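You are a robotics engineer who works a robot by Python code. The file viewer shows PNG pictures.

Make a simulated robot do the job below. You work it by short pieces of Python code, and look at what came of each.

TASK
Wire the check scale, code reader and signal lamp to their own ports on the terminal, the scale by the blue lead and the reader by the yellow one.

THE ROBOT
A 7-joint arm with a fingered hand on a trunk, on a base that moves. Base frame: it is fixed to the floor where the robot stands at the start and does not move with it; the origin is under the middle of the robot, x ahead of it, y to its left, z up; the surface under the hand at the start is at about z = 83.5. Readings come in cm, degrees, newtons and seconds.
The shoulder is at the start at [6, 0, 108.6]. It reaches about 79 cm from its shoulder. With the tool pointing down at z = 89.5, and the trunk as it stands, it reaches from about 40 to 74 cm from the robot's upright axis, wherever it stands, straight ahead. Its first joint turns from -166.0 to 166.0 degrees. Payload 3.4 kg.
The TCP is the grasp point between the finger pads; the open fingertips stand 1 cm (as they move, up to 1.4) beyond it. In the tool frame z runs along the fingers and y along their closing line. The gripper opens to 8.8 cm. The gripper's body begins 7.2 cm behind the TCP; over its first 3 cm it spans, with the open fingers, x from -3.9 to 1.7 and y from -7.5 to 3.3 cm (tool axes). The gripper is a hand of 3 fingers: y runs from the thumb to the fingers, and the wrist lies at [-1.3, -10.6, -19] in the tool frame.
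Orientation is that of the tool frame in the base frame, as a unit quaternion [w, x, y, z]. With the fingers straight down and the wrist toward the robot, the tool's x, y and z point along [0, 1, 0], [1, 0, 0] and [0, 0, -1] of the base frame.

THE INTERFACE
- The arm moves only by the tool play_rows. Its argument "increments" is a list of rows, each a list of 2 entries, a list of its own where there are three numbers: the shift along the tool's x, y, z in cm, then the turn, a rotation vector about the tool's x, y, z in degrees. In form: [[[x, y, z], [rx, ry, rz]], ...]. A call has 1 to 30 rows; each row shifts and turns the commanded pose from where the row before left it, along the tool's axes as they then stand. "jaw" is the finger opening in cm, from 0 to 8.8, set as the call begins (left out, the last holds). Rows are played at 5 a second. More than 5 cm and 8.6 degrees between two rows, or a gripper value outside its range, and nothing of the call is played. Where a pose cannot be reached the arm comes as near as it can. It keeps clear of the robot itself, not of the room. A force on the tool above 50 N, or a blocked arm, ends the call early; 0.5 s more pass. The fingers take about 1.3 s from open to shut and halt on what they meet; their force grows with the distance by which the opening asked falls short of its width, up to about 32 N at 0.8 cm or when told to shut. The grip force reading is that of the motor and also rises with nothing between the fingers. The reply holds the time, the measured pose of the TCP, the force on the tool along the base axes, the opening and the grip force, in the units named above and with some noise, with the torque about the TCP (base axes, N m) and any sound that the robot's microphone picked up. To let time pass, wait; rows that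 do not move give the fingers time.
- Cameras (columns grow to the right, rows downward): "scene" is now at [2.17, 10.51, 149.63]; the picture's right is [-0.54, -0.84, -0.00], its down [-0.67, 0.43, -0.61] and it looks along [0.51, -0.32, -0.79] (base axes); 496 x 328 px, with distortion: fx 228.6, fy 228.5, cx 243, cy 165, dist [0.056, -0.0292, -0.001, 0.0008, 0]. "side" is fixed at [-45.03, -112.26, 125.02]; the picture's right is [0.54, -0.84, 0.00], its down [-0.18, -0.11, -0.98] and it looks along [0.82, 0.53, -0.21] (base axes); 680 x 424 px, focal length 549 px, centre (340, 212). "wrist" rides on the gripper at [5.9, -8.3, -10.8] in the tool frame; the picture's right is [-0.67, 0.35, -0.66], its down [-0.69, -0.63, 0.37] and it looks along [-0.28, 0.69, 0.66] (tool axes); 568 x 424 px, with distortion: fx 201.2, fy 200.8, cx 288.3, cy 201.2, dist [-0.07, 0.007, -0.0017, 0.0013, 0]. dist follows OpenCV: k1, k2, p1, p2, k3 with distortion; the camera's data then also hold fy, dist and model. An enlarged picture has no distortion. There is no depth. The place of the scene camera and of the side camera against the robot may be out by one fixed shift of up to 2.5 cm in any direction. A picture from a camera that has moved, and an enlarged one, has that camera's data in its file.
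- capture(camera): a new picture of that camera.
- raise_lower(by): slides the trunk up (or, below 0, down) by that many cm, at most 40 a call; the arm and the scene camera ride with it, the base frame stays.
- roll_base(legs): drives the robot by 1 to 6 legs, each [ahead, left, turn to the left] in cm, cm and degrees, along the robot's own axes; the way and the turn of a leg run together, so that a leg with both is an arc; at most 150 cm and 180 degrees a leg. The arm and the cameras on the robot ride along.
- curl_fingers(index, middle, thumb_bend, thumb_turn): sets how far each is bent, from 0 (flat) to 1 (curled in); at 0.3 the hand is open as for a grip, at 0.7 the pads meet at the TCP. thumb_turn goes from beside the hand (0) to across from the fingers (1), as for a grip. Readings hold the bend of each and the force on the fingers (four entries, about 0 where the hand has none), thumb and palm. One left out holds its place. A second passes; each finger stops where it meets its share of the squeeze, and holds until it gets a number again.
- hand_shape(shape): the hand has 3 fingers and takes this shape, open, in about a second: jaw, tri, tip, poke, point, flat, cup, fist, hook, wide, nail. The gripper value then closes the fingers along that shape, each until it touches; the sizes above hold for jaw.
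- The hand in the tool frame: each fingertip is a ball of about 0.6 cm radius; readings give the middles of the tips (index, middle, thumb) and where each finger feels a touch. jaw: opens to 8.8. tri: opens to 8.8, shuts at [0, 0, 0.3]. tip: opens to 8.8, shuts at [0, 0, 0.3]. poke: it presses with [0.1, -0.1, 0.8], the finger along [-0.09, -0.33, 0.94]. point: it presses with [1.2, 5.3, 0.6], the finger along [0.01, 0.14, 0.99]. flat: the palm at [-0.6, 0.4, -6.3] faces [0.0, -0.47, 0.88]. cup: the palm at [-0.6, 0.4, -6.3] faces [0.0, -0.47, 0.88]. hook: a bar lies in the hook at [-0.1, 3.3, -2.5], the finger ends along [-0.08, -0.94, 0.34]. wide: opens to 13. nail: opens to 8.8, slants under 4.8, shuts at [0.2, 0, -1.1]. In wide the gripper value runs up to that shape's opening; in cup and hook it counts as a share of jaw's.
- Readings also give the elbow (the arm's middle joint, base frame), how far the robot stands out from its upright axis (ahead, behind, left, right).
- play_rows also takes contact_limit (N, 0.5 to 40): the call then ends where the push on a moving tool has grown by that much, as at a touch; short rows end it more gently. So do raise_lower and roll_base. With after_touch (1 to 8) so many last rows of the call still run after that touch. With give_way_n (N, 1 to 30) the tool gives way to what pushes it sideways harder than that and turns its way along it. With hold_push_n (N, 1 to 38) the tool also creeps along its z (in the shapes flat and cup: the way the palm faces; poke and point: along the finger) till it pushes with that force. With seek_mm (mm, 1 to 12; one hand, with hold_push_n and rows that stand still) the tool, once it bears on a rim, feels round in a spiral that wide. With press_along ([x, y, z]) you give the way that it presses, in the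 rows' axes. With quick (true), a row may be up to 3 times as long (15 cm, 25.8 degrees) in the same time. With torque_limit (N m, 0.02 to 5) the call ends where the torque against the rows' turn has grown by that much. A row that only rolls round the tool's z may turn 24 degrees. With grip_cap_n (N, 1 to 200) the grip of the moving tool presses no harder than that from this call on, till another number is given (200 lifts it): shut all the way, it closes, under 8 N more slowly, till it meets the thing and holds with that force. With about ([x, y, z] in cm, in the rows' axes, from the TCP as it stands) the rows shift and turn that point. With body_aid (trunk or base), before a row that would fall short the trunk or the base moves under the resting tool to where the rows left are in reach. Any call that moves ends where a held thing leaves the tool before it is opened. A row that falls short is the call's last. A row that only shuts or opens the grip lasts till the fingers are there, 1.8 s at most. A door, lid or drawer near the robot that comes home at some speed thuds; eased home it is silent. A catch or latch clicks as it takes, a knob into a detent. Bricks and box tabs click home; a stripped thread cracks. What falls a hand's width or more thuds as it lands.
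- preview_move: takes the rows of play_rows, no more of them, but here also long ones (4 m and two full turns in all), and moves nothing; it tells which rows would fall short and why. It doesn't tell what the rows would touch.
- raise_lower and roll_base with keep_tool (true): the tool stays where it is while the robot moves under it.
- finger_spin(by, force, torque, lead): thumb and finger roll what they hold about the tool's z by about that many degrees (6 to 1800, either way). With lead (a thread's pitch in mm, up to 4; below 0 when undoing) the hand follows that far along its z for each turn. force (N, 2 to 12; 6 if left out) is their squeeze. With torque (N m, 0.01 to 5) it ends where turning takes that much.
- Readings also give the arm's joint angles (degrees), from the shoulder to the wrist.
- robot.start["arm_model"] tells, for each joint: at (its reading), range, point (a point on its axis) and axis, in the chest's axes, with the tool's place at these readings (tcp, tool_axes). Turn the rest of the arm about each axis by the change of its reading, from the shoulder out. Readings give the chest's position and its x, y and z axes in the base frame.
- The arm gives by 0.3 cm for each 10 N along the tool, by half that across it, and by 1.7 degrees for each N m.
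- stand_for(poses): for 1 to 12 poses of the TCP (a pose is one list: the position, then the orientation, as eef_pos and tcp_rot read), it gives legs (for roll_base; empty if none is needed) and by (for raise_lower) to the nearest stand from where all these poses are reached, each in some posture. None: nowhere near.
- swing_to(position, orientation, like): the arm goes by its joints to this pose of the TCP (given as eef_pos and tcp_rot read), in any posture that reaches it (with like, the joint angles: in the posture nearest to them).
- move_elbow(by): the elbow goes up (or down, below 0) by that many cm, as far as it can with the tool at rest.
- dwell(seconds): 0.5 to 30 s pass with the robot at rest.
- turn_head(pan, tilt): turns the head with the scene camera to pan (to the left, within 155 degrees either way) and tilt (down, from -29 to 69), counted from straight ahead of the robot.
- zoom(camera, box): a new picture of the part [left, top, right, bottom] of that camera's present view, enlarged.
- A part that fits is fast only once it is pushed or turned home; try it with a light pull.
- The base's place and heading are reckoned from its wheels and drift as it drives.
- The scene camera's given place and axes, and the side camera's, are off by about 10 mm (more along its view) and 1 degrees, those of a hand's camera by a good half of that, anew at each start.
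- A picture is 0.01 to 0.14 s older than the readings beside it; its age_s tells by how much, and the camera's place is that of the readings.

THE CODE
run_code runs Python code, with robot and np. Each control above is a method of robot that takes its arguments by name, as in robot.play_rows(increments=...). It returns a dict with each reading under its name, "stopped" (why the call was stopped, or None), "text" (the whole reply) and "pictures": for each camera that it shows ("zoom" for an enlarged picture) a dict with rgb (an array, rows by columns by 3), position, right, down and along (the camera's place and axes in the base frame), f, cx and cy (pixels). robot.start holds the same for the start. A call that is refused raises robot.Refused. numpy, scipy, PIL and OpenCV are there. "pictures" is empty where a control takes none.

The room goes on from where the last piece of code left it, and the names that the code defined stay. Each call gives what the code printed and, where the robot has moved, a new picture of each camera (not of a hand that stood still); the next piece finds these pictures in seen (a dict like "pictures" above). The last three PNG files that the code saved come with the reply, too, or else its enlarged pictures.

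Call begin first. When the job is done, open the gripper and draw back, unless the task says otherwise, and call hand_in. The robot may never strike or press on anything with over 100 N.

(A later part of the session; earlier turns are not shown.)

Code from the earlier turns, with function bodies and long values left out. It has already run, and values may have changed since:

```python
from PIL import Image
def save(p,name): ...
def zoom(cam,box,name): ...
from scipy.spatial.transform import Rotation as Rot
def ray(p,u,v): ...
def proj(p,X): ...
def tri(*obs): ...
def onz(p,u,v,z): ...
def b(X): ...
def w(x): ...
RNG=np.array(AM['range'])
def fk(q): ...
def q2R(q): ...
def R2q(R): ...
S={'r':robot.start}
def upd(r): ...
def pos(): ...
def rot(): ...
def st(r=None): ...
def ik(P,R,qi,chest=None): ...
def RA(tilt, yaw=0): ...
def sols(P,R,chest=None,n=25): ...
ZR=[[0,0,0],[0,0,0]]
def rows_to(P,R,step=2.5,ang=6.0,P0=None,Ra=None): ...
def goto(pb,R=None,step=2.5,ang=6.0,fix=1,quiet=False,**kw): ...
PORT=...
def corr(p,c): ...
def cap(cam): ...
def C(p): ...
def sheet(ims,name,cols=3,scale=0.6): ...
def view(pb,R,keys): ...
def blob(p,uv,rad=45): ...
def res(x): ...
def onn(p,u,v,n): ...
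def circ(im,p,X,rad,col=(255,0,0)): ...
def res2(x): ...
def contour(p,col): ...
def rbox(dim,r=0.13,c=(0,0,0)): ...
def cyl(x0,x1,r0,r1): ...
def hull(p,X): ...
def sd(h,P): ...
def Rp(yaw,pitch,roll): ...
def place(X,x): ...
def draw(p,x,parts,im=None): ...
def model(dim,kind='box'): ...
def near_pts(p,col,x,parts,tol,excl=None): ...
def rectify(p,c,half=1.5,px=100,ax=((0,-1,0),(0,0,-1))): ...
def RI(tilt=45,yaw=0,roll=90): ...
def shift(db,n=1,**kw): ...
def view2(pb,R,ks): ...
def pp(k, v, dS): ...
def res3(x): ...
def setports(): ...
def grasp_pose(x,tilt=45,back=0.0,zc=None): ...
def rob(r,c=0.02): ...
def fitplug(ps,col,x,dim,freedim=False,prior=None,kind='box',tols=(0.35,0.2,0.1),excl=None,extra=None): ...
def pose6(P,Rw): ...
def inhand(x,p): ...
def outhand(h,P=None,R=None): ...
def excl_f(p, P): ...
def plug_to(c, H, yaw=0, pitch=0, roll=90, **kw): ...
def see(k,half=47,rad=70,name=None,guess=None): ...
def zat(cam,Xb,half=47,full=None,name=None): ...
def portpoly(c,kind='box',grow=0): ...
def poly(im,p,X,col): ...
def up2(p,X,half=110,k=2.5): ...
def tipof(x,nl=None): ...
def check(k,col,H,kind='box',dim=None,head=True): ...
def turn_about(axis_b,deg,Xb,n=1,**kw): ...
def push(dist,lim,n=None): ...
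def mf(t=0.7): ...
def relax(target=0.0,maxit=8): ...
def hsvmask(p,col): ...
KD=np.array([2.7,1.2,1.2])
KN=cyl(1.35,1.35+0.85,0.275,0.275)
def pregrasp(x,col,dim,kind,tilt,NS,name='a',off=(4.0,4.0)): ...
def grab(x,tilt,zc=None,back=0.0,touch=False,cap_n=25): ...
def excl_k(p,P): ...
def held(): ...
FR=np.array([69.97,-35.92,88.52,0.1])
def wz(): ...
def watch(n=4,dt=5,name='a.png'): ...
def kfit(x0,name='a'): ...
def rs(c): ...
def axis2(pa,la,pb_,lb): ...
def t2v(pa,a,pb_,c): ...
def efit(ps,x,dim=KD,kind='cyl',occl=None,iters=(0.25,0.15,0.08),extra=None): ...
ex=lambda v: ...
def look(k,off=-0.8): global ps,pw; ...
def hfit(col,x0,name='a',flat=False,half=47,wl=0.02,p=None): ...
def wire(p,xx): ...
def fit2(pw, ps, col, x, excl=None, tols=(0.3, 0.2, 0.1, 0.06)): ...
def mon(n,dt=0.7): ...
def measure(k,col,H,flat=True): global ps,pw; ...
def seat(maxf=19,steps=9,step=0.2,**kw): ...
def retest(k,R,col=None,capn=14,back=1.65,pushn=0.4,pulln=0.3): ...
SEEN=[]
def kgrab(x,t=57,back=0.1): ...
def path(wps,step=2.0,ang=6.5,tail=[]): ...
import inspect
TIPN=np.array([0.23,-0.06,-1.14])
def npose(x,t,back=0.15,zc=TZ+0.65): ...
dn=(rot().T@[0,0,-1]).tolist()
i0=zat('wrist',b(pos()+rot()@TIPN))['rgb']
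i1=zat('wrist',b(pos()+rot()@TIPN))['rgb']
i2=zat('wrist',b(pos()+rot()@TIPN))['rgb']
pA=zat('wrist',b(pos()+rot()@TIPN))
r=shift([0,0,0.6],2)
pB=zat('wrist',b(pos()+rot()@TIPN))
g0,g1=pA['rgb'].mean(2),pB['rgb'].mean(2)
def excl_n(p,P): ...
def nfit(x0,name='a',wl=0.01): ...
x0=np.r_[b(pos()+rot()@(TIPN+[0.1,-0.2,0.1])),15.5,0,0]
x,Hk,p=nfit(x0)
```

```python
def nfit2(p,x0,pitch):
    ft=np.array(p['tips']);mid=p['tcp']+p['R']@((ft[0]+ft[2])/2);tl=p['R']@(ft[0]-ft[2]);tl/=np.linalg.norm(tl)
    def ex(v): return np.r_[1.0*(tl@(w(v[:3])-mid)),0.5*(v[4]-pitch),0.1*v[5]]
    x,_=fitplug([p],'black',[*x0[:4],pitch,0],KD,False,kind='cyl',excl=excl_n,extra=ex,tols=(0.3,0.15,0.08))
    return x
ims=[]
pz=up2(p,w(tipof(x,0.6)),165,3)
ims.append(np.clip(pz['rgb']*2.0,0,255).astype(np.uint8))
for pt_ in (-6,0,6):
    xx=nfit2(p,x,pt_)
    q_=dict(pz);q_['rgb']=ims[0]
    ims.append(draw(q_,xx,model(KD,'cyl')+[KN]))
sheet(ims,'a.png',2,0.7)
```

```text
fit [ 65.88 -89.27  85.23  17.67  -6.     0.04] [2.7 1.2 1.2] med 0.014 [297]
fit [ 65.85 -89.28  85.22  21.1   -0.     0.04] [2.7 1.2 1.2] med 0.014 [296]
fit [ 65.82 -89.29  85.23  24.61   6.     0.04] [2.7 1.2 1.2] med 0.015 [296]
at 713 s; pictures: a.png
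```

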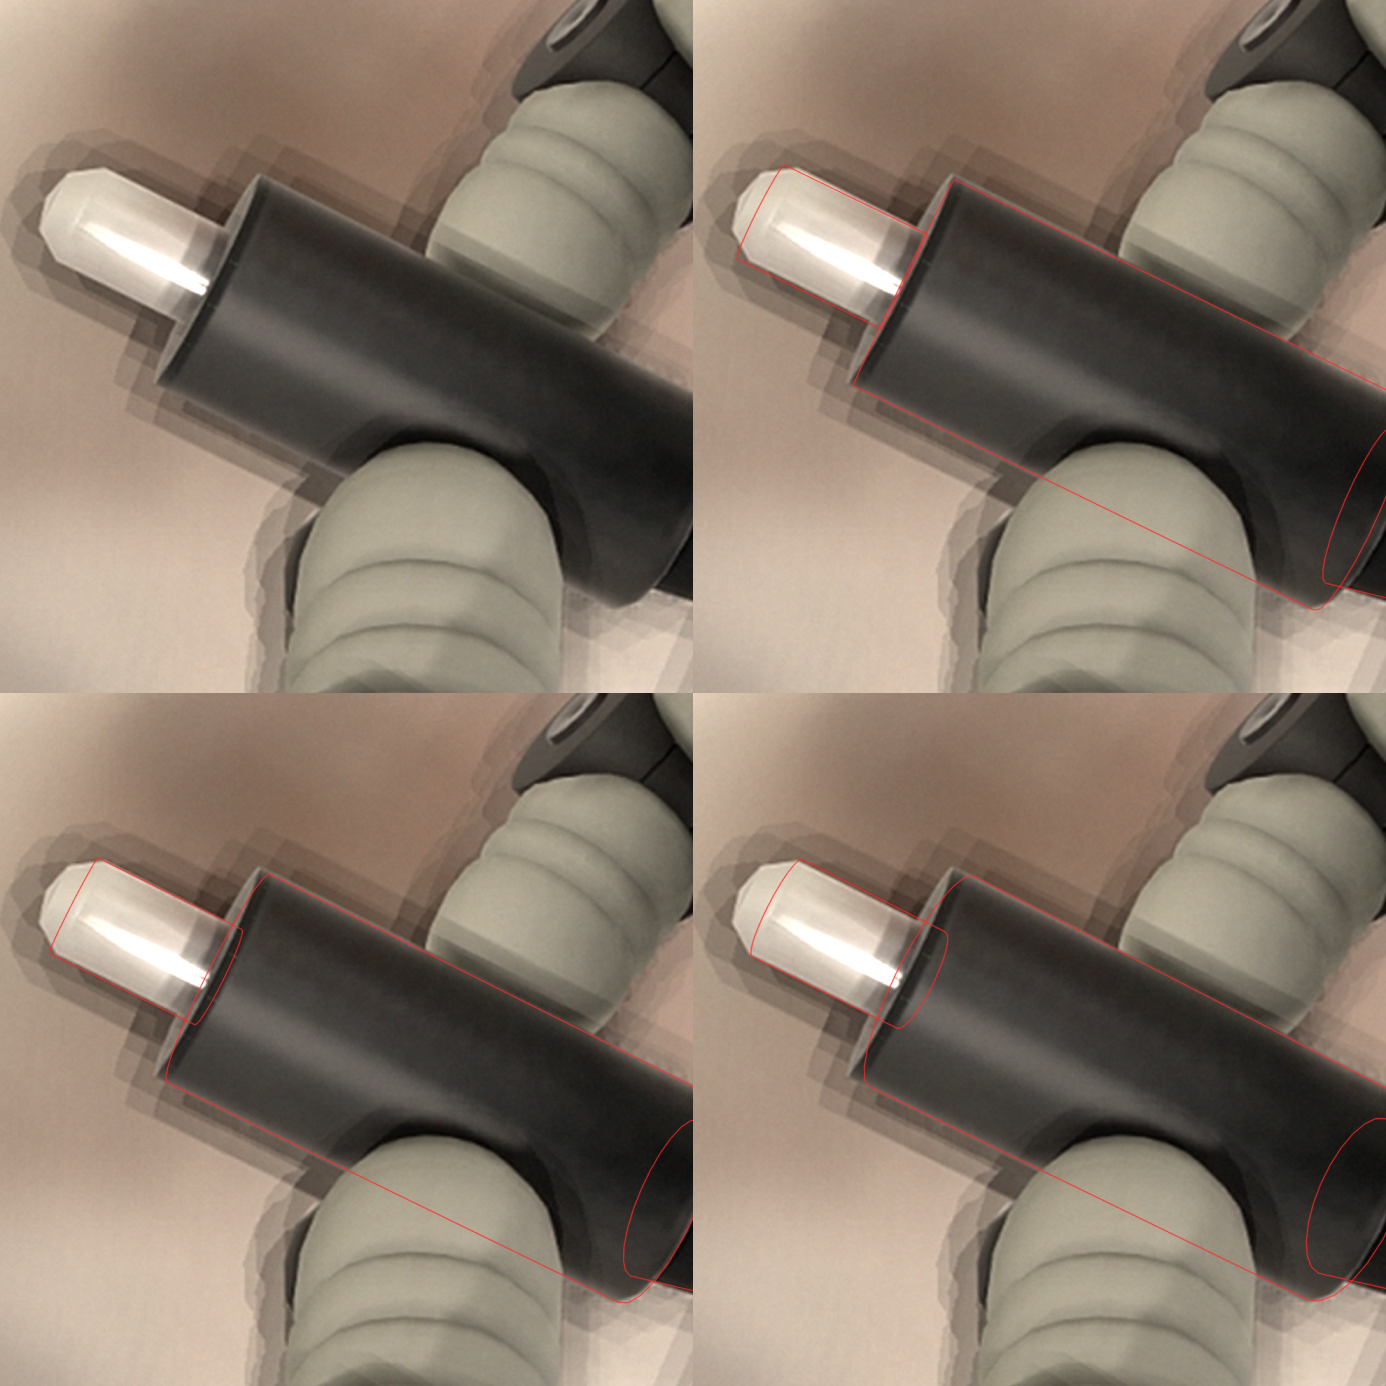

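```python
x=nfit2(p,x,0.5);x[:3]+=0.03*b(Rp(*x[3:6])[:,0]);Hk=inhand(x,p)
print(Hk[0])
plug_to([66.0,-89.2,87.0],Hk,yaw=10,roll=0,step=0.8,ang=4,fix=0)
plug_to([66.9,-89.12,88.45],Hk,yaw=0,roll=0,step=0.8,ang=4,fix=1)
print(held(),S['r']['fingertips'])
upd(robot.dwell(seconds=0.5))
SEEN.clear();see('L',rad=40)
look('L',-1.3)
print(outhand(Hk))
```

```text
fit [ 65.84 -89.28  85.22  21.35   0.5    0.03] [2.7 1.2 1.2] med 0.015 [296]
[ 0.42 -0.21 -0.91]
t 714.5 stop None | pos(b) [ 66.14 -89.43  85.88] F(b) [ 0.15  0.16 -1.1 ] w 0.61 gf 3.2 ff [3.1, 0.1, 0.1, 0.0, 3.1, 0.1] q [-13.5, 53.5, -18.1, 81.1, -41.5, 35.5, 127.8]
t 716.4 stop None | pos(b) [ 66.87 -89.32  87.48] F(b) [ 0.49 -0.46  0.  ] w 0.61 gf 3.4 ff [3.2, 0.0, 0.0, 0.0, 3.1, 0.0] q [-13.0, 56.9, -16.9, 70.6, -35.7, 48.6, 129.1]
True [[0.33, 0.82, -0.95], [-0.79, -0.29, -4.59], [0.24, -1.35, -1.13]]
no blob L
[ 66.98 -89.13  88.48  -0.05   0.03   0.02]
at 717 s; pictures: scene, wrist, side, fail.png, a.png, b.png
```

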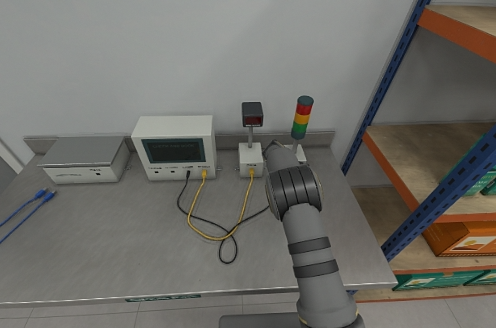

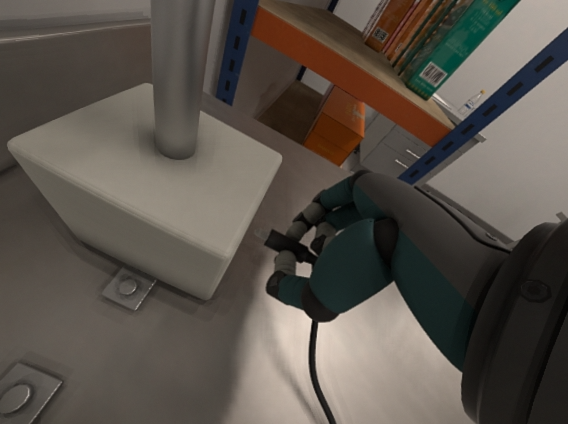

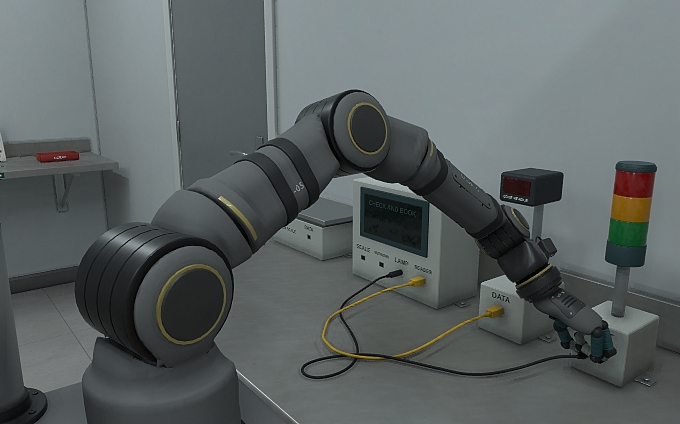

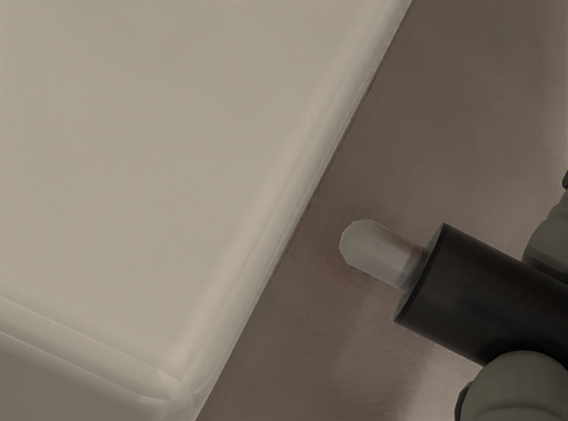

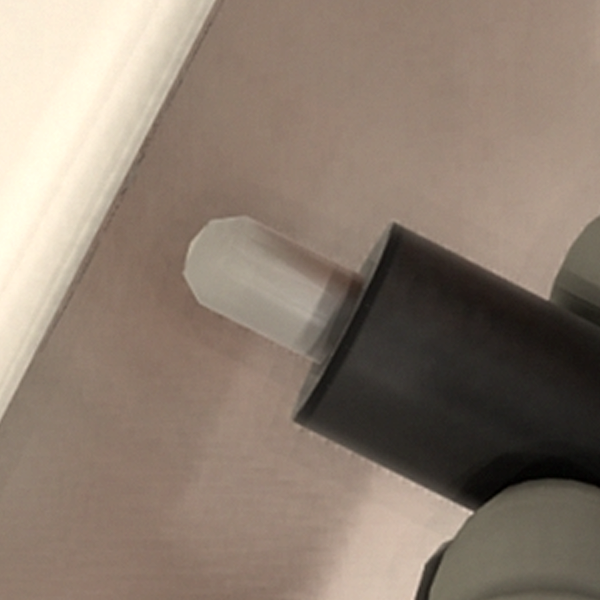

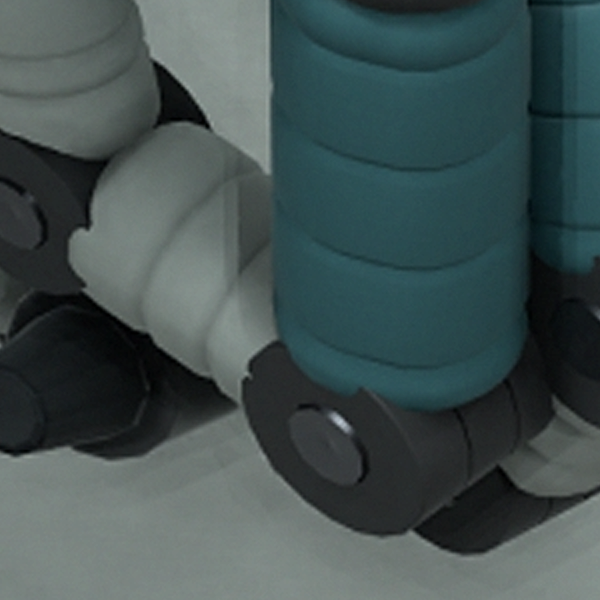

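```python
pF=zat('wrist',PORT['L']+[-0.5,0,0],half=47);save(pF,'c.png')
print('cam',b(pF['position']))
shift([-3.5,0,0],4);upd(robot.dwell(seconds=0.6));st()
SEEN.clear()
for i in range(3): o=see('L',rad=60)
sheet(SEEN[:1],'a.png',1,1.2)
x,Hk2,p=nfit(outhand(Hk),'b');x=nfit2(p,x,0.5)
print(outhand(Hk,p['tcp'],p['R']))
```

```text
cam [ 69.68 -81.2   99.55]
t 718.7 stop None | pos(b) [ 63.46 -89.3   87.54] F(b) [-0.08 -0.67  0.  ] w 0.61 gf 2.8 ff [3.2, 0.1, 0.0, 0.0, 3.1, 0.0] q [-16.6, 50.4, -19.7, 83.6, -37.9, 43.6, 133.6]
L on z [ 69.81 -89.08  88.5 ] on n [ 69.9  -89.27  88.2 ]
L on z [ 69.81 -89.08  88.5 ] on n [ 69.9  -89.27  88.2 ]
L on z [ 69.81 -89.08  88.5 ] on n [ 69.9  -89.27  88.2 ]
fit [ 63.6  -89.09  88.78  -6.5  -29.24  -0.01] [2.7 1.2 1.2] med 0.02 [245]
pinch in plug frame [-0.03  0.02 -0.28] tip line [ 0.1  -1.   -0.01] tilt in hand 48.6 yaw in hand 0.4
fit [ 63.62 -89.04  88.79   4.27   0.5   -0.01] [2.7 1.2 1.2] med 0.018 [214]
[ 63.6  -89.13  88.47  -0.23   0.06  -0.05]
at 719 s; pictures: scene, wrist, side, c.png, a.png, b.png
```

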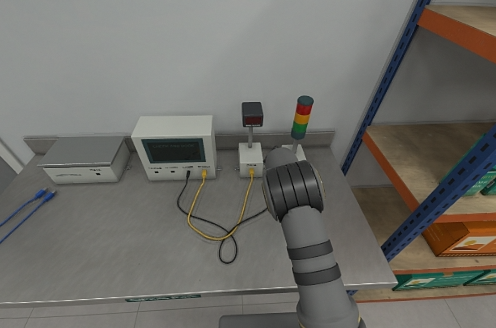

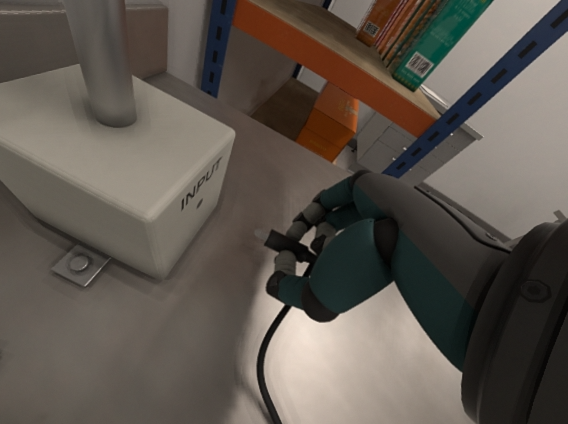

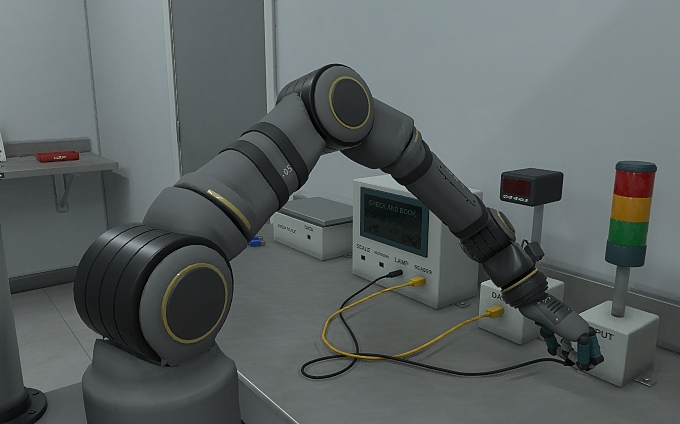

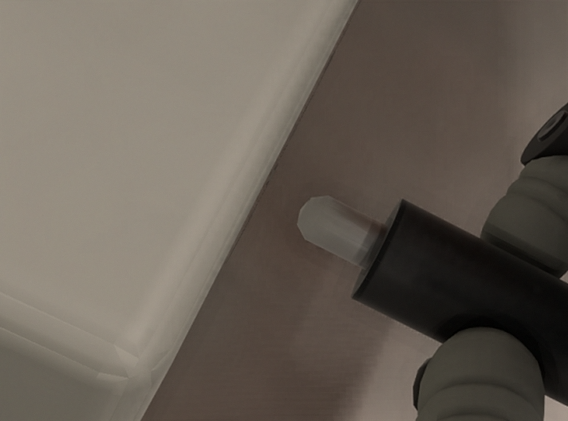

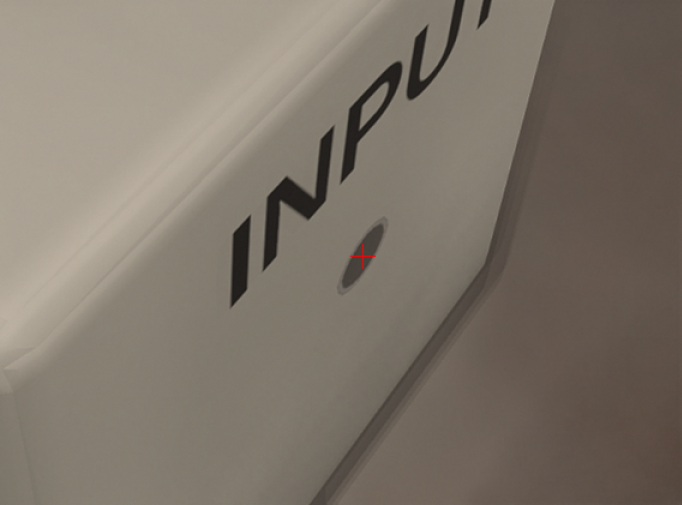

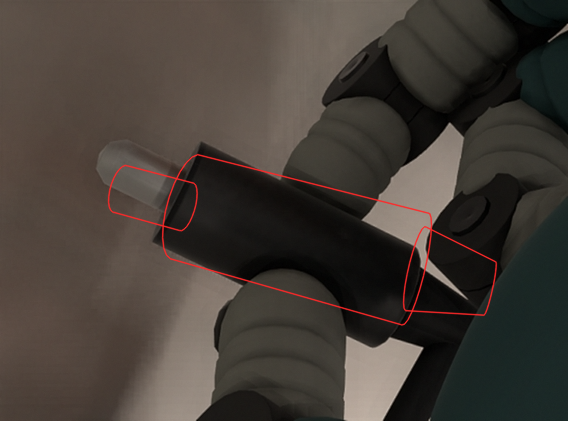

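```python
def over(p,H,gain=2.2):
    xx=outhand(H,p['tcp'],p['R']);pz=up2(p,w(tipof(xx,0.5)),180,2);pz['rgb']=np.clip(pz['rgb']*gain,0,255).astype(np.uint8)
    return draw(pz,xx,model(KD,'cyl')+[KN])
Image.fromarray(over(p,Hk)).save('a.png')
print(b(onn(C(pF),300,90,69.9)) if False else '')
for uv in ((357,0),(250,215),(145,418)):
    o_,d_=ray(C(pF),*uv);print(b(onz(C(pF),*uv,88.5)),b(onz(C(pF),*uv,83.55)))
```

```text
[ 69.77 -92.24  88.5 ] [ 69.75 -96.78  83.55]
[ 69.73 -88.75  88.5 ] [ 69.68 -91.75  83.55]
[ 69.73 -86.33  88.5 ] [ 69.69 -88.25  83.55]
at 719 s; pictures: a.png
```

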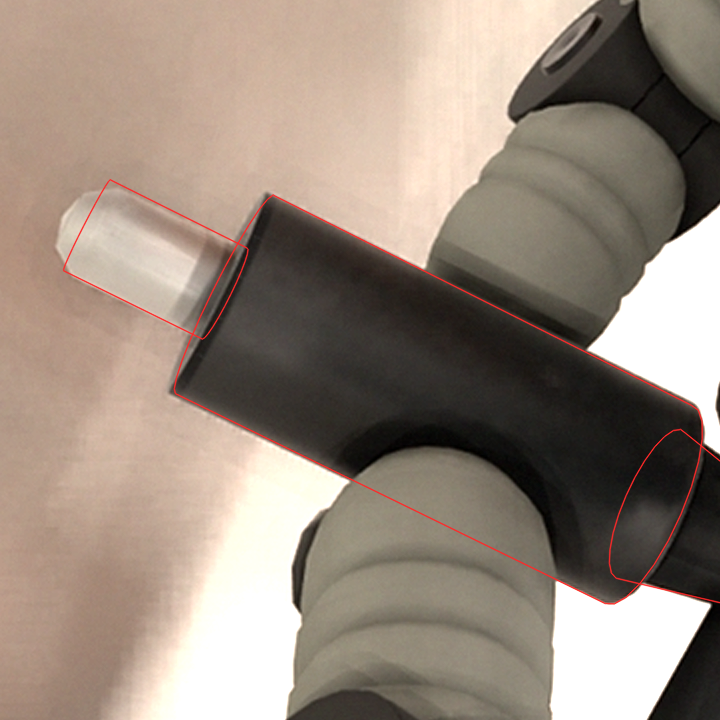

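```python
PORT['L']=np.array([69.78,-89.08,88.5])
plug_to([67.1,-89.08,88.5],Hk,roll=0,step=0.9,fix=1)
def avgpos(n=4):
    xs=[]
    for i in range(n):
        upd(robot.dwell(seconds=0.5));xs.append(outhand(Hk))
    return np.mean(xs,0)
xa=avgpos();print(xa)
shift([0,-89.08-xa[1],88.5-xa[2]]);xa=avgpos(3);print(xa)
r=push(0.9,3)
print(mf(),outhand(Hk),r['fingertips'])
look('L',-1.3)
```

```text
t 720.8 stop None | pos(b) [ 66.84 -89.32  87.44] F(b) [-0.74 -0.9   0.3 ] w 0.61 gf 3.1 ff [3.1, 0.1, 0.1, 0.1, 3.1, 0.1] q [-13.4, 56.7, -17.5, 71.2, -35.4, 47.9, 128.8]
[ 66.95 -89.1   88.45   0.26   0.05  -0.15]
[ 66.95 -89.1   88.45   0.26   0.05  -0.15]
t 727.7 stop None | pos(b) [ 67.67 -89.22  87.67] F(b) [-2.25  0.04  0.1 ] w 0.59 gf 5.3 ff [3.5, 0.1, 0.0, 0.1, 3.4, 0.0] q [-12.7, 58.5, -17.0, 67.5, -34.7, 49.4, 127.6]
    []
[-2.53  0.43 -0.09] [ 67.79 -88.98  88.68   0.27   0.16  -0.14] [[0.33, 0.82, -0.95], [-0.79, -0.29, -4.59], [0.0, -1.25, -1.1]]
at 728 s; pictures: scene, wrist, side, a.png, b.png
```

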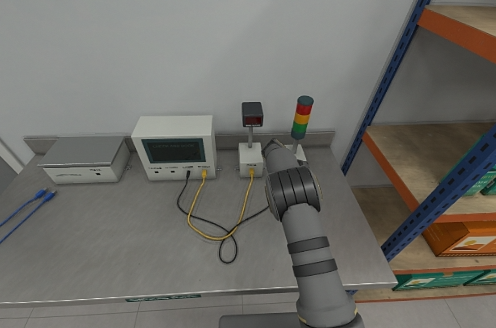

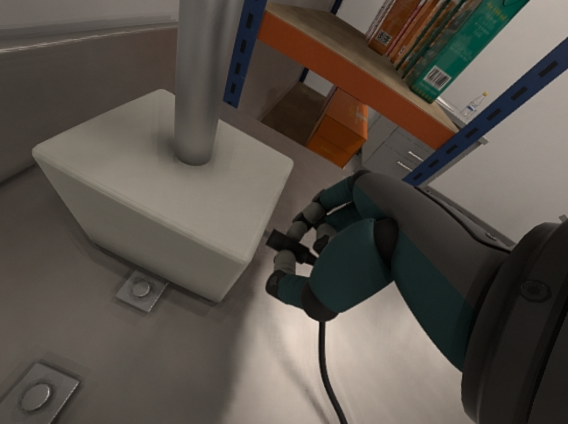

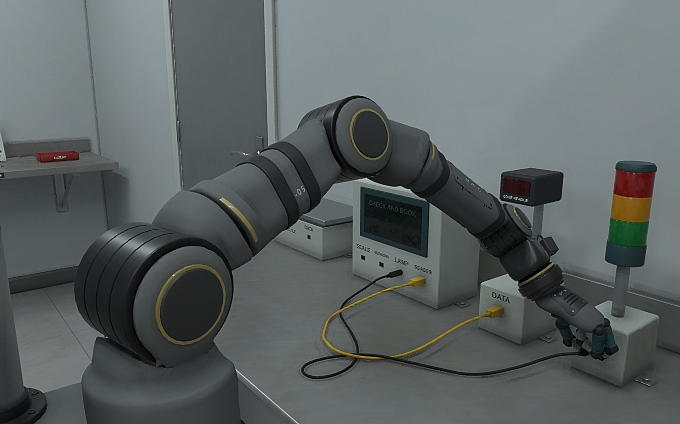

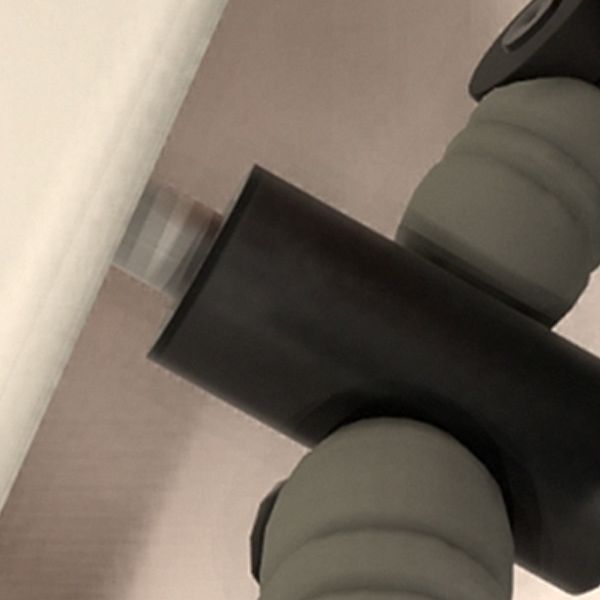

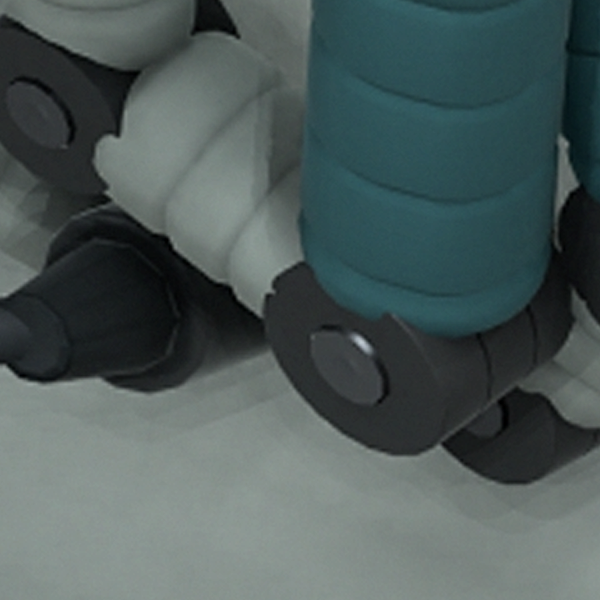

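```python
r=upd(robot.play_rows(increments=[ZR]*3,grip_cap_n=17));st();print(r['fingertips'])
sn=seat(maxf=12,steps=4,step=0.18)
print(sn)
look('L',-1.3)
```

```text
t 729.2 stop None | pos(b) [ 67.63 -89.19  87.61] F(b) [-1.68 -1.24  0.2 ] w 0.48 gf 16.8 ff [15.9, 0.0, 0.0, 0.0, 14.5, 0.0] q [-12.7, 58.5, -17.0, 67.5, -34.7, 49.5, 127.6]
[[0.5, 0.7, -1.03], [-0.76, -0.21, -4.91], [0.14, -1.08, -1.14]]
730.2 [ 67.69 -89.39  87.56] F [-4.05 -1.46 -0.3 ] 17.4 [0.58, 0.71, -0.95] [0.16, -1.09, -1.23] [] None
730.9 [ 67.99 -89.25  87.63] F [-5.31 -0.32 -0.7 ] 16.8 [0.4, 0.66, -0.98] [0.16, -1.09, -1.23] [] None
731.6 [ 68.   -89.39  87.59] F [-8.   -0.22  0.8 ] 17.4 [0.33, 0.75, -0.97] [0.07, -1.09, -1.17] [] None
732.2 [ 68.13 -89.39  87.51] F [-8.58  0.21  0.1 ] 16.6 [0.33, 0.75, -0.97] [0.07, -1.09, -1.17] [] None
False
at 732 s; pictures: scene, wrist, side, a.png, b.png
```

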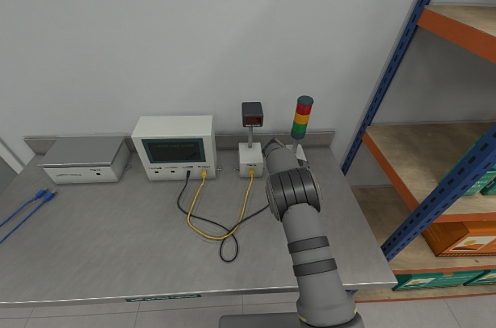

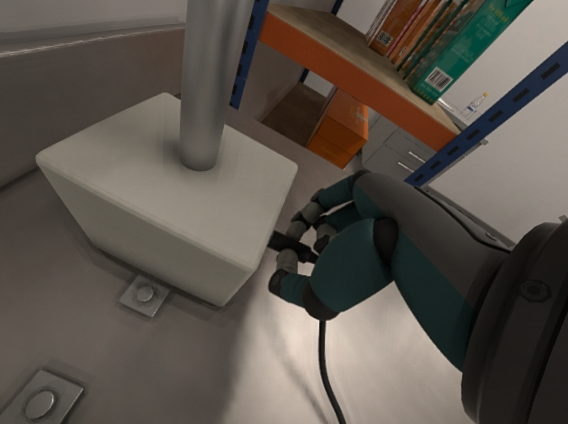

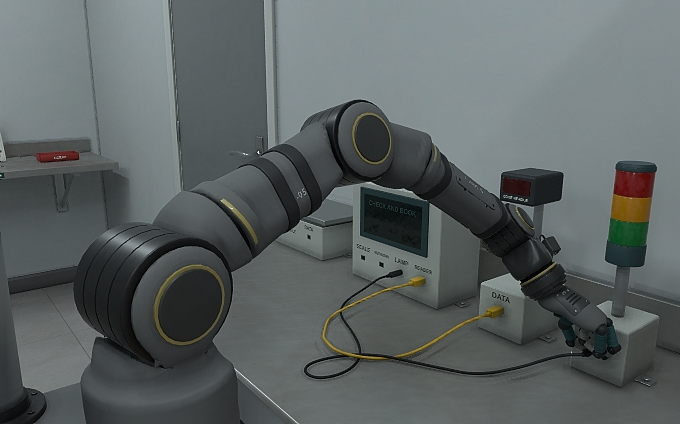

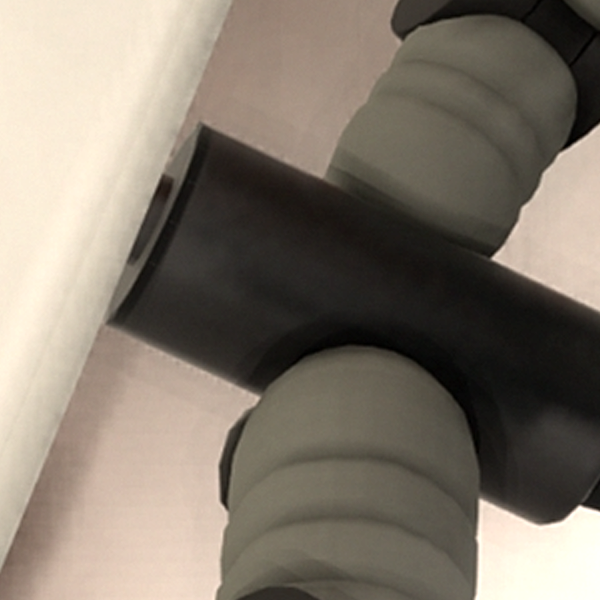

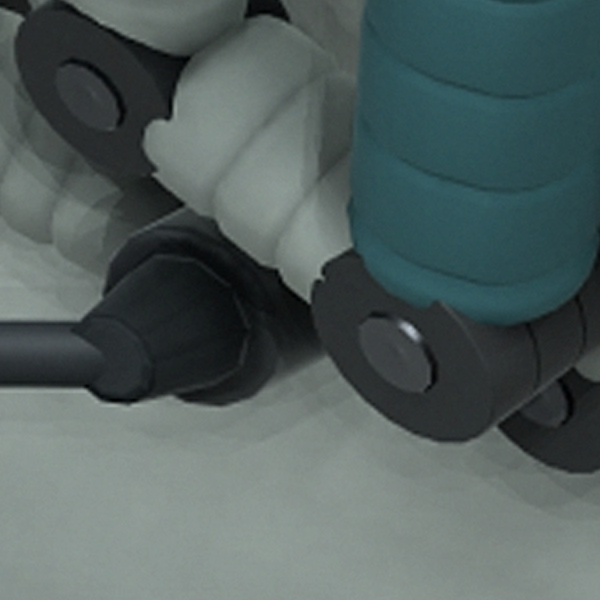

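```python
sn=seat(maxf=18,steps=6,step=0.18)
print(sn,S['r'].get('touch'))
look('L',-1.3)
```

```text
732.9 [ 68.18 -89.26  87.56] F [-11.1    1.32   0.3 ] 17.2 [0.33, 0.75, -0.97] [0.07, -1.09, -1.17] [] None
733.5 [ 68.44 -89.25  87.53] F [-10.21   0.9    0.4 ] 16.9 [0.33, 0.75, -0.97] [0.13, -1.14, -1.15] ['heard: snap'] None
734.3 [ 68.54 -89.31  87.57] F [-9.84  0.18  0.5 ] 17.2 [0.33, 0.75, -0.97] [0.13, -1.14, -1.15] [] None
True [[0.3, 0.35, -0.96], None, [0.18, -0.8, -1.06]]
at 734 s; pictures: scene, wrist, side, a.png, b.png
```

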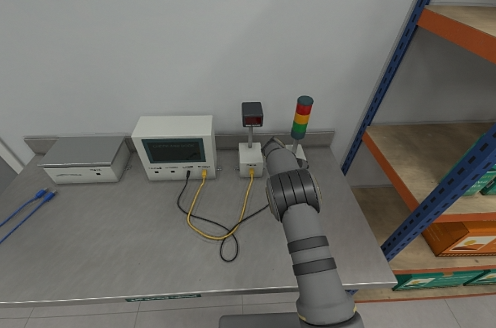

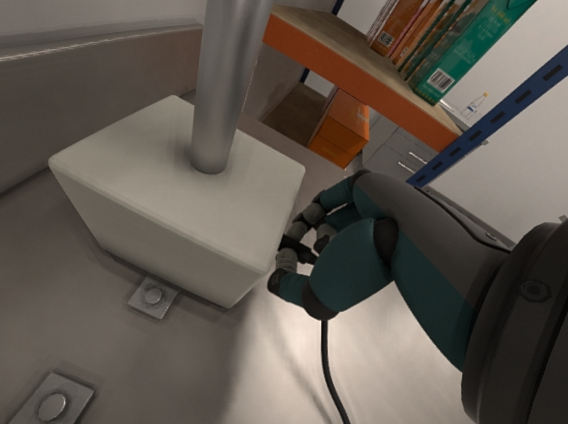

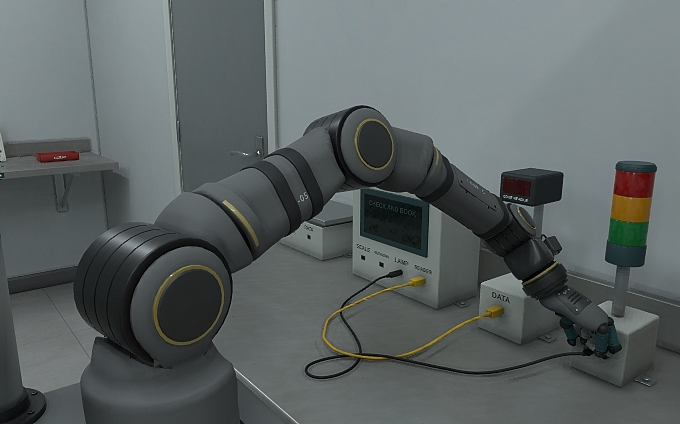

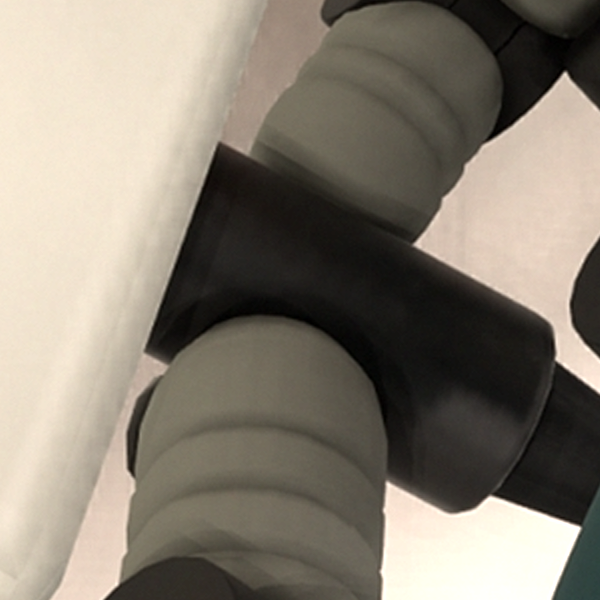

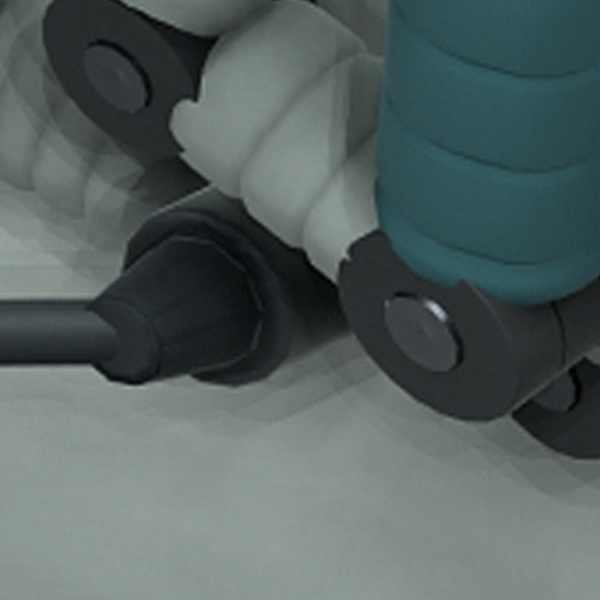

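```python
shift([0.12,0,0],2);print('push',mf(0.5),b(pos()))
shift([-0.3,0,0],3);print(mf(0.5))
f=relax(2.0,6)
print('pull',f,b(pos()),S['r']['fingertips'])
shift([0.3,0,0],3);f3=mf(0.5);print('push',f3);shift([min(0,f3[0]*0.03),0,0],1);print(mf(0.5))
upd(robot.play_rows(increments=[ZR]*5,jaw=2.6));st()
shift([-0.3,0,2.2],4,contact_limit=3);st()
goto([62,-89.2,92],RA(25,0),fix=0);upd(robot.dwell(seconds=0.5))
look('L',-1.0)
```

```text
push [-11.49  -0.34  -0.09] [ 68.57 -89.32  87.58]
[-8.32  0.62  0.48]
   F [-7.86  0.82  0.3 ] pos [ 68.53 -89.34  87.57]
   F [-3.82  0.31  0.28] pos [ 68.4  -89.18  87.45]
   F [0.06 0.96 0.67] pos [ 68.43 -89.31  87.5 ]
   F [0.64 1.17 0.56] pos [ 68.43 -89.31  87.5 ]
   F [ 2.07  1.27 -0.65] pos [ 68.4  -89.31  87.52]
pull [ 2.07  1.27 -0.65] [ 68.4  -89.31  87.52] [[0.33, 0.75, -0.97], [-0.76, -0.21, -4.91], [0.28, -1.17, -1.19]]
push [-2.66  1.72 -1.53]
[-2.96  1.94 -1.31]
t 745.9 stop None | pos(b) [ 68.24 -89.29  87.39] F(b) [ 0.7  -0.17 -0.4 ] w 2.68 gf 0.0 ff [0.0, 0.0, 0.0, 0.1, 0.1, 0.0] q [-11.9, 60.3, -16.6, 64.1, -34.0, 50.6, 126.4]
t 747.3 stop None | pos(b) [ 68.32 -89.23  89.57] F(b) [-0.79  0.14  0.1 ] w 2.68 gf 0.0 ff [0.0, 0.0, 0.1, 0.0, 0.0, 0.0] q [-12.1, 57.2, -16.7, 65.5, -33.7, 51.8, 124.8]
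t 748.5 stop None | pos(b) [ 61.81 -89.26  92.12] F(b) [ 0.24 -0.66  0.4 ] w 2.68 gf 0.1 ff [0.0, 0.0, 0.0, 0.0, 0.0, 0.0] q [-21.0, 37.8, -23.9, 98.3, -45.8, 34.3, 138.0]
at 749 s; pictures: scene, wrist, side, a.png, b.png
```

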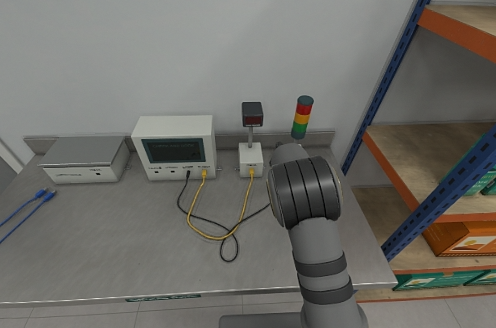

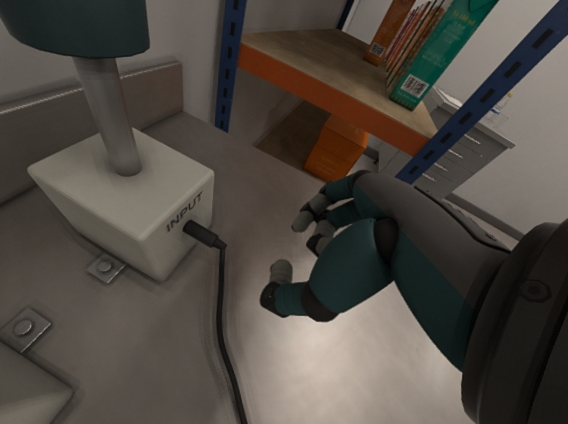

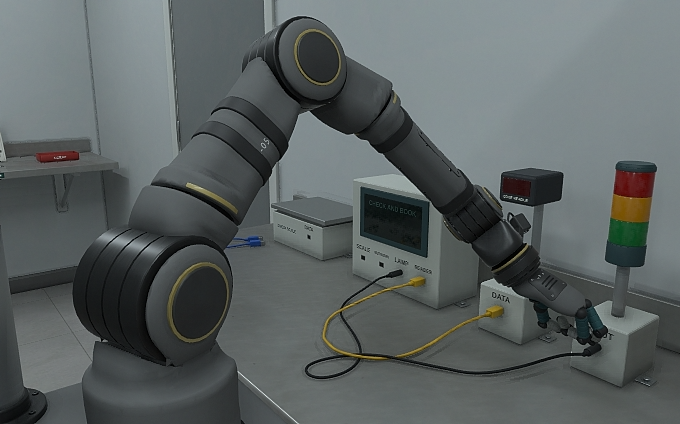

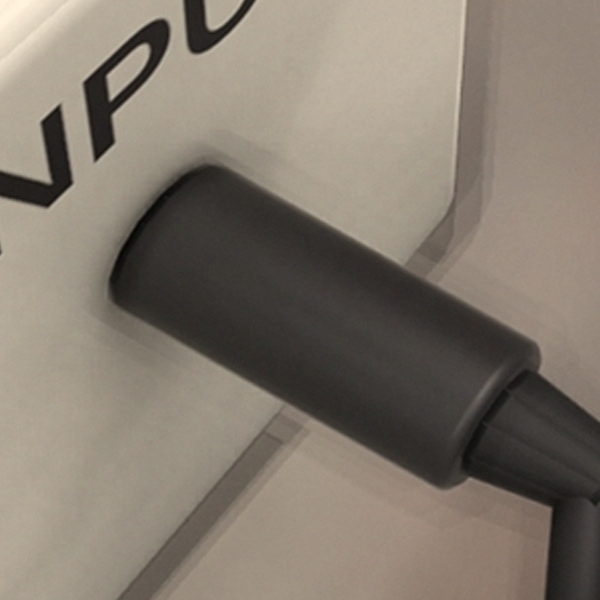

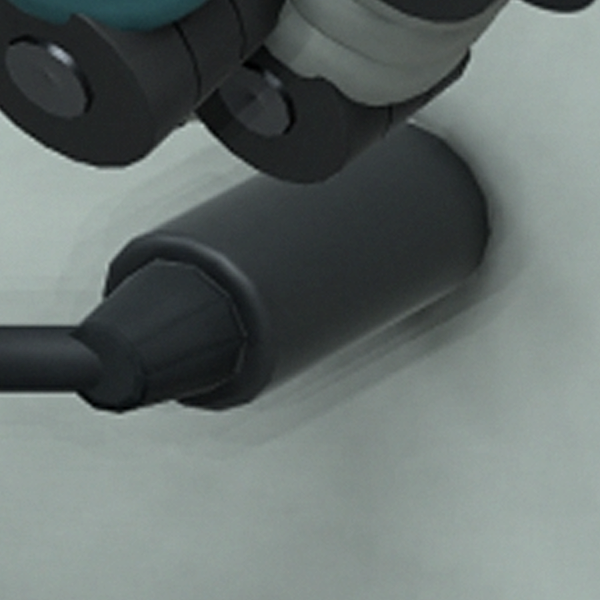

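```python
goto([52,-88,100],RA(40,0),fix=0)
goto([48,-82,104],RA(48,0),fix=0)
r=upd(robot.hand_shape(shape='tip'));upd(robot.play_rows(increments=[ZR]*3,jaw=2.6,grip_cap_n=20))
r=upd(robot.roll_base(legs=[[-2.5,0,0],[0,70,0]]));st();print(b(r['chest position']),r['robot x, y, heading'],r['elbow'])
```

```text
t 750.9 stop None | pos(b) [ 51.95 -88.    99.79] F(b) [-0.3   0.85 -0.4 ] w 2.68 gf 0.0 ff [0.1, 0.1, 0.0, 0.1, 0.0, 0.0] q [-77.1, 16.6, -75.8, 133.4, -71.7, 26.3, 171.9]
t 752.3 stop None | pos(b) [ 47.91 -81.83 104.24] F(b) [ 0.33  0.55 -0.4 ] w 2.68 gf 0.1 ff [0.1, 0.0, 0.0, 0.0, 0.0, 0.0] q [-122.4, 30.6, -108.7, 142.3, -52.4, 27.0, 168.6]
t 759.5 stop None | pos(b) [ 46.69 -13.27 104.34] F(b) [0.38 0.14 0.1 ] w 2.52 gf 0.1 ff [0.0, 0.0, 0.0, 0.1, 0.0, 0.0] q [-122.7, 30.6, -109.0, 142.3, -52.3, 27.1, 168.4]
[  2.54 -10.39 108.67] [-1.33, -10.79, -21.1] [5.41, -0.16, 131.8]
at 760 s; pictures: scene, wrist, side
```

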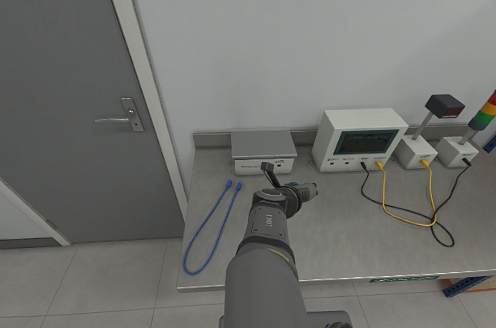

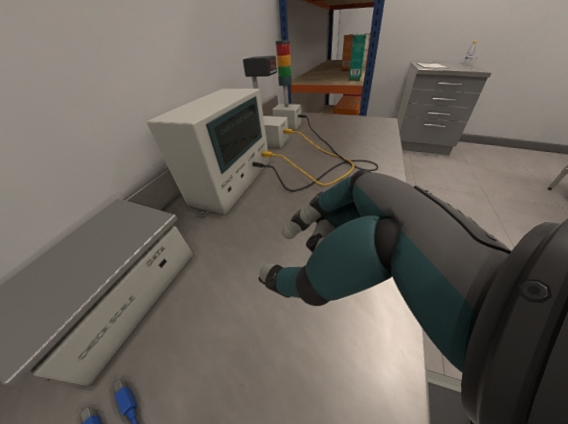

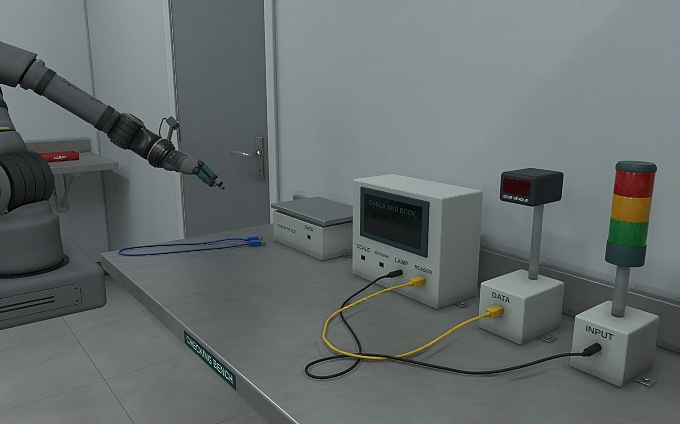

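```python
print(np.array(RNG).tolist())
for q_ in ([-20,50,10,90,100,-60,10],[-55,80,-65,92,48,11,97],[0,45,0,100,-60,30,140]):
    q_=np.array(q_,float)
    for P_,R_ in (([50,4,101],RA(50,-21)),([63.3,1.6,84.5],RA(50,-21)),([58,0,92],RI(50,-30,45)),([57,-5,92],RI(50,-30,90))):
        o_=ik(w(P_),R_,q_);q_=o_[0];print(P_,q_.round(0),round(o_[1],2))
    print()
```

```text
[[-164.0, 164.0], [-84.0, 118.0], [-147.0, 147.0], [2.0, 147.0], [-164.0, 164.0], [-115.0, 115.0], [-172.0, 172.0]]
[50, 4, 101] [-35.  32.  13.  97. 120. -89.  18.] 0.0
[63.3, 1.6, 84.5] [-29.  73.   9.  57. 111. -79.  13.] 0.0
[58, 0, 92] [-13.  34.  18. 106. 109. -45.  54.] 0.0
[57, -5, 92] [ 57.  62.  67. 131.  29. -44. 103.] 0.0

[50, 4, 101] [-99.  84. -92.  97.  28.  70. 140.] 0.0
[63.3, 1.6, 84.5] [-64.  99. -78.  57.  28.  66. 157.] 0.0
[58, 0, 92] [-85.  75. -79. 106.  63.  40. 143.] 0.0
[57, -5, 92] [-79.  77. -74. 131. 149.  56.  89.] 0.0

[50, 4, 101] [-91.  50. -61.  97. -17.  67. 172.] 0.0
[63.3, 1.6, 84.5] [-61.  90. -62.  57.   7.  64. 166.] 0.0
[58, 0, 92] [-83.  68. -74. 106.  53.  34. 149.] 0.0
[57, -5, 92] [  7.  28.  16. 131.   1. -31. 170.] 0.0
at 760 s; pictures: none, as the robot has not moved
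```

```python
from scipy.spatial.transform import Slerp
def simpath(q_,wps,n=8):
    q_=np.array(q_,float);prev=None;worst=0
    for P_,R_,ch_ in wps:
        P_=np.array(P_,float);ch_=np.array(ch_,float)
        if prev is None: o_=ik(w(P_),R_,q_,w(ch_));q_=o_[0];mx=0
        else:
            sl=Slerp([0,1],Rot.from_matrix([prev[1],R_]));mx=0
            for s_ in np.linspace(0,1,n+1)[1:]:
                o_=ik(w(prev[0]+(P_-prev[0])*s_),sl(s_).as_matrix(),q_,w(prev[2]+(ch_-prev[2])*s_));mx=max(mx,np.abs(o_[0]-q_).max());q_=o_[0]
        prev=(P_,R_,ch_);print(P_,q_.round(0),round(o_[1],2),'step',round(mx),'elbow',b(o_[2][3]).round(0))
    print()
c0=[3,3,108.6];c1=[3,-40,108.6]
W=[([52,4,101],RA(50,-21),c0),([63.3,1.6,84.5],RA(50,-21),c0),([60,0,92],RI(50,-30,30),c0),([58,-3,93],RI(50,-45,90),c0),([57,-42,93],RI(50,-45,90),c1),([60,-38,91],RI(50,0,90),c1),([68,-36,88.5],RI(48,0,90),c1)]
for q_ in ([-20,50,10,90,100,-60,10],[-55,80,-65,92,48,11,97]): simpath(q_,W)
```

```text
[ 52.   4. 101.] [-19.  20.  10. 116. 112. -73.  16.] 0.0 step 0 elbow [ 20.   7. 132.]
[63.3  1.6 84.5] [-14.  61.   8.  82.  99. -66.  21.] 0.0 step 6 elbow [ 33.   9. 118.]
[60.  0. 92.] [ 11.  37.  28. 106.  99. -53.  37.] 0.0 step 4 elbow [ 27.   1. 128.]
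[58. -3. 93.] [ 66.  54.  65. 130.  31. -41. 111.] 0.0 step 15 elbow [ 20. -16. 123.]
[ 57. -42.  93.] [ 65.  65.  71. 133.  34. -53. 103.] 0.0 step 4 elbow [ 22. -61. 119.]
[ 60. -38.  91.] [ 64.  61.  58. 113.  29.   6.  76.] 0.0 step 8 elbow [ 22. -60. 120.]
[ 68.  -36.   88.5] [41. 64. 44. 89. 42. 15. 71.] 0.0 step 3 elbow [ 29. -55. 118.]

[ 52.   4. 101.] [-93.  82. -93. 116.  33.  50. 124.] 0.0 step 0 elbow [ 12.  29. 112.]
[63.3  1.6 84.5] [-64.  95. -73.  82.  30.  43. 145.] 0.0 step 6 elbow [ 24.  24. 105.]
[60.  0. 92.] [-69.  75. -78. 106.  57.  36. 127.] 0.0 step 4 elbow [ 22.  25. 115.]
[58. -3. 93.] [-61.  62. -69. 130. 147.  46.  78.] 0.0 step 20 elbow [ 24.  22. 120.]
[ 57. -42.  93.] [-73.  68. -73. 133. 148.  44.  88.] 0.0 step 2 elbow [ 20. -18. 117.]
[ 60. -38.  91.] [-16.  44. -33. 113. 111.  58.  43.] 0.0 step 9 elbow [ 29. -37. 126.]
[ 68.  -36.   88.5] [ 9. 53.  0. 89. 92. 39. 50.] 0.0 step 6 elbow [ 32. -44. 122.]
at 760 s; pictures: none, as the robot has not moved
```

```python
r=upd(robot.roll_base(legs=[[0,12,1.0]]));st();print(b(r['chest position']),r['robot x, y, heading'])
goto(b(pos())+[0,0,4],fix=0)
try:
    r=upd(robot.swing_to(position=w([50,3,106]).tolist(),orientation=list(map(float,R2q(RA(50,-15)))),like=[-19,20,10,116,112,-73,16]));st()
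except robot.Refused as e: print('refused',e)
```

```text
t 761.1 stop None | pos(b) [ 46.9   -0.76 104.21] F(b) [-0.75 -0.27 -0.6 ] w 2.52 gf 0.1 ff [0.0, 0.0, 0.0, 0.0, 0.0, 0.0] q [-122.7, 30.6, -109.0, 142.3, -52.3, 27.1, 168.4]
[  2.96   1.73 108.57] [3.33, 0.44, -20.1]
t 762.5 stop None | pos(b) [ 46.81  -0.91 108.39] F(b) [-0.09 -0.03  0.8 ] w 2.52 gf 0.0 ff [0.1, 0.0, 0.0, 0.0, 0.0, 0.1] q [-137.4, 28.0, -125.2, 139.2, -49.5, 34.0, 158.1]
t 766.8 stop None | pos(b) [ 50.04   3.13 106.05] F(b) [-0.9   0.42  0.  ] w 2.5 gf 0.1 ff [0.1, 0.0, 0.0, 0.0, 0.1, 0.1] q [-17.2, 7.4, 12.2, 121.7, 112.6, -71.2, 8.0]
at 767 s; pictures: scene, wrist, side
```

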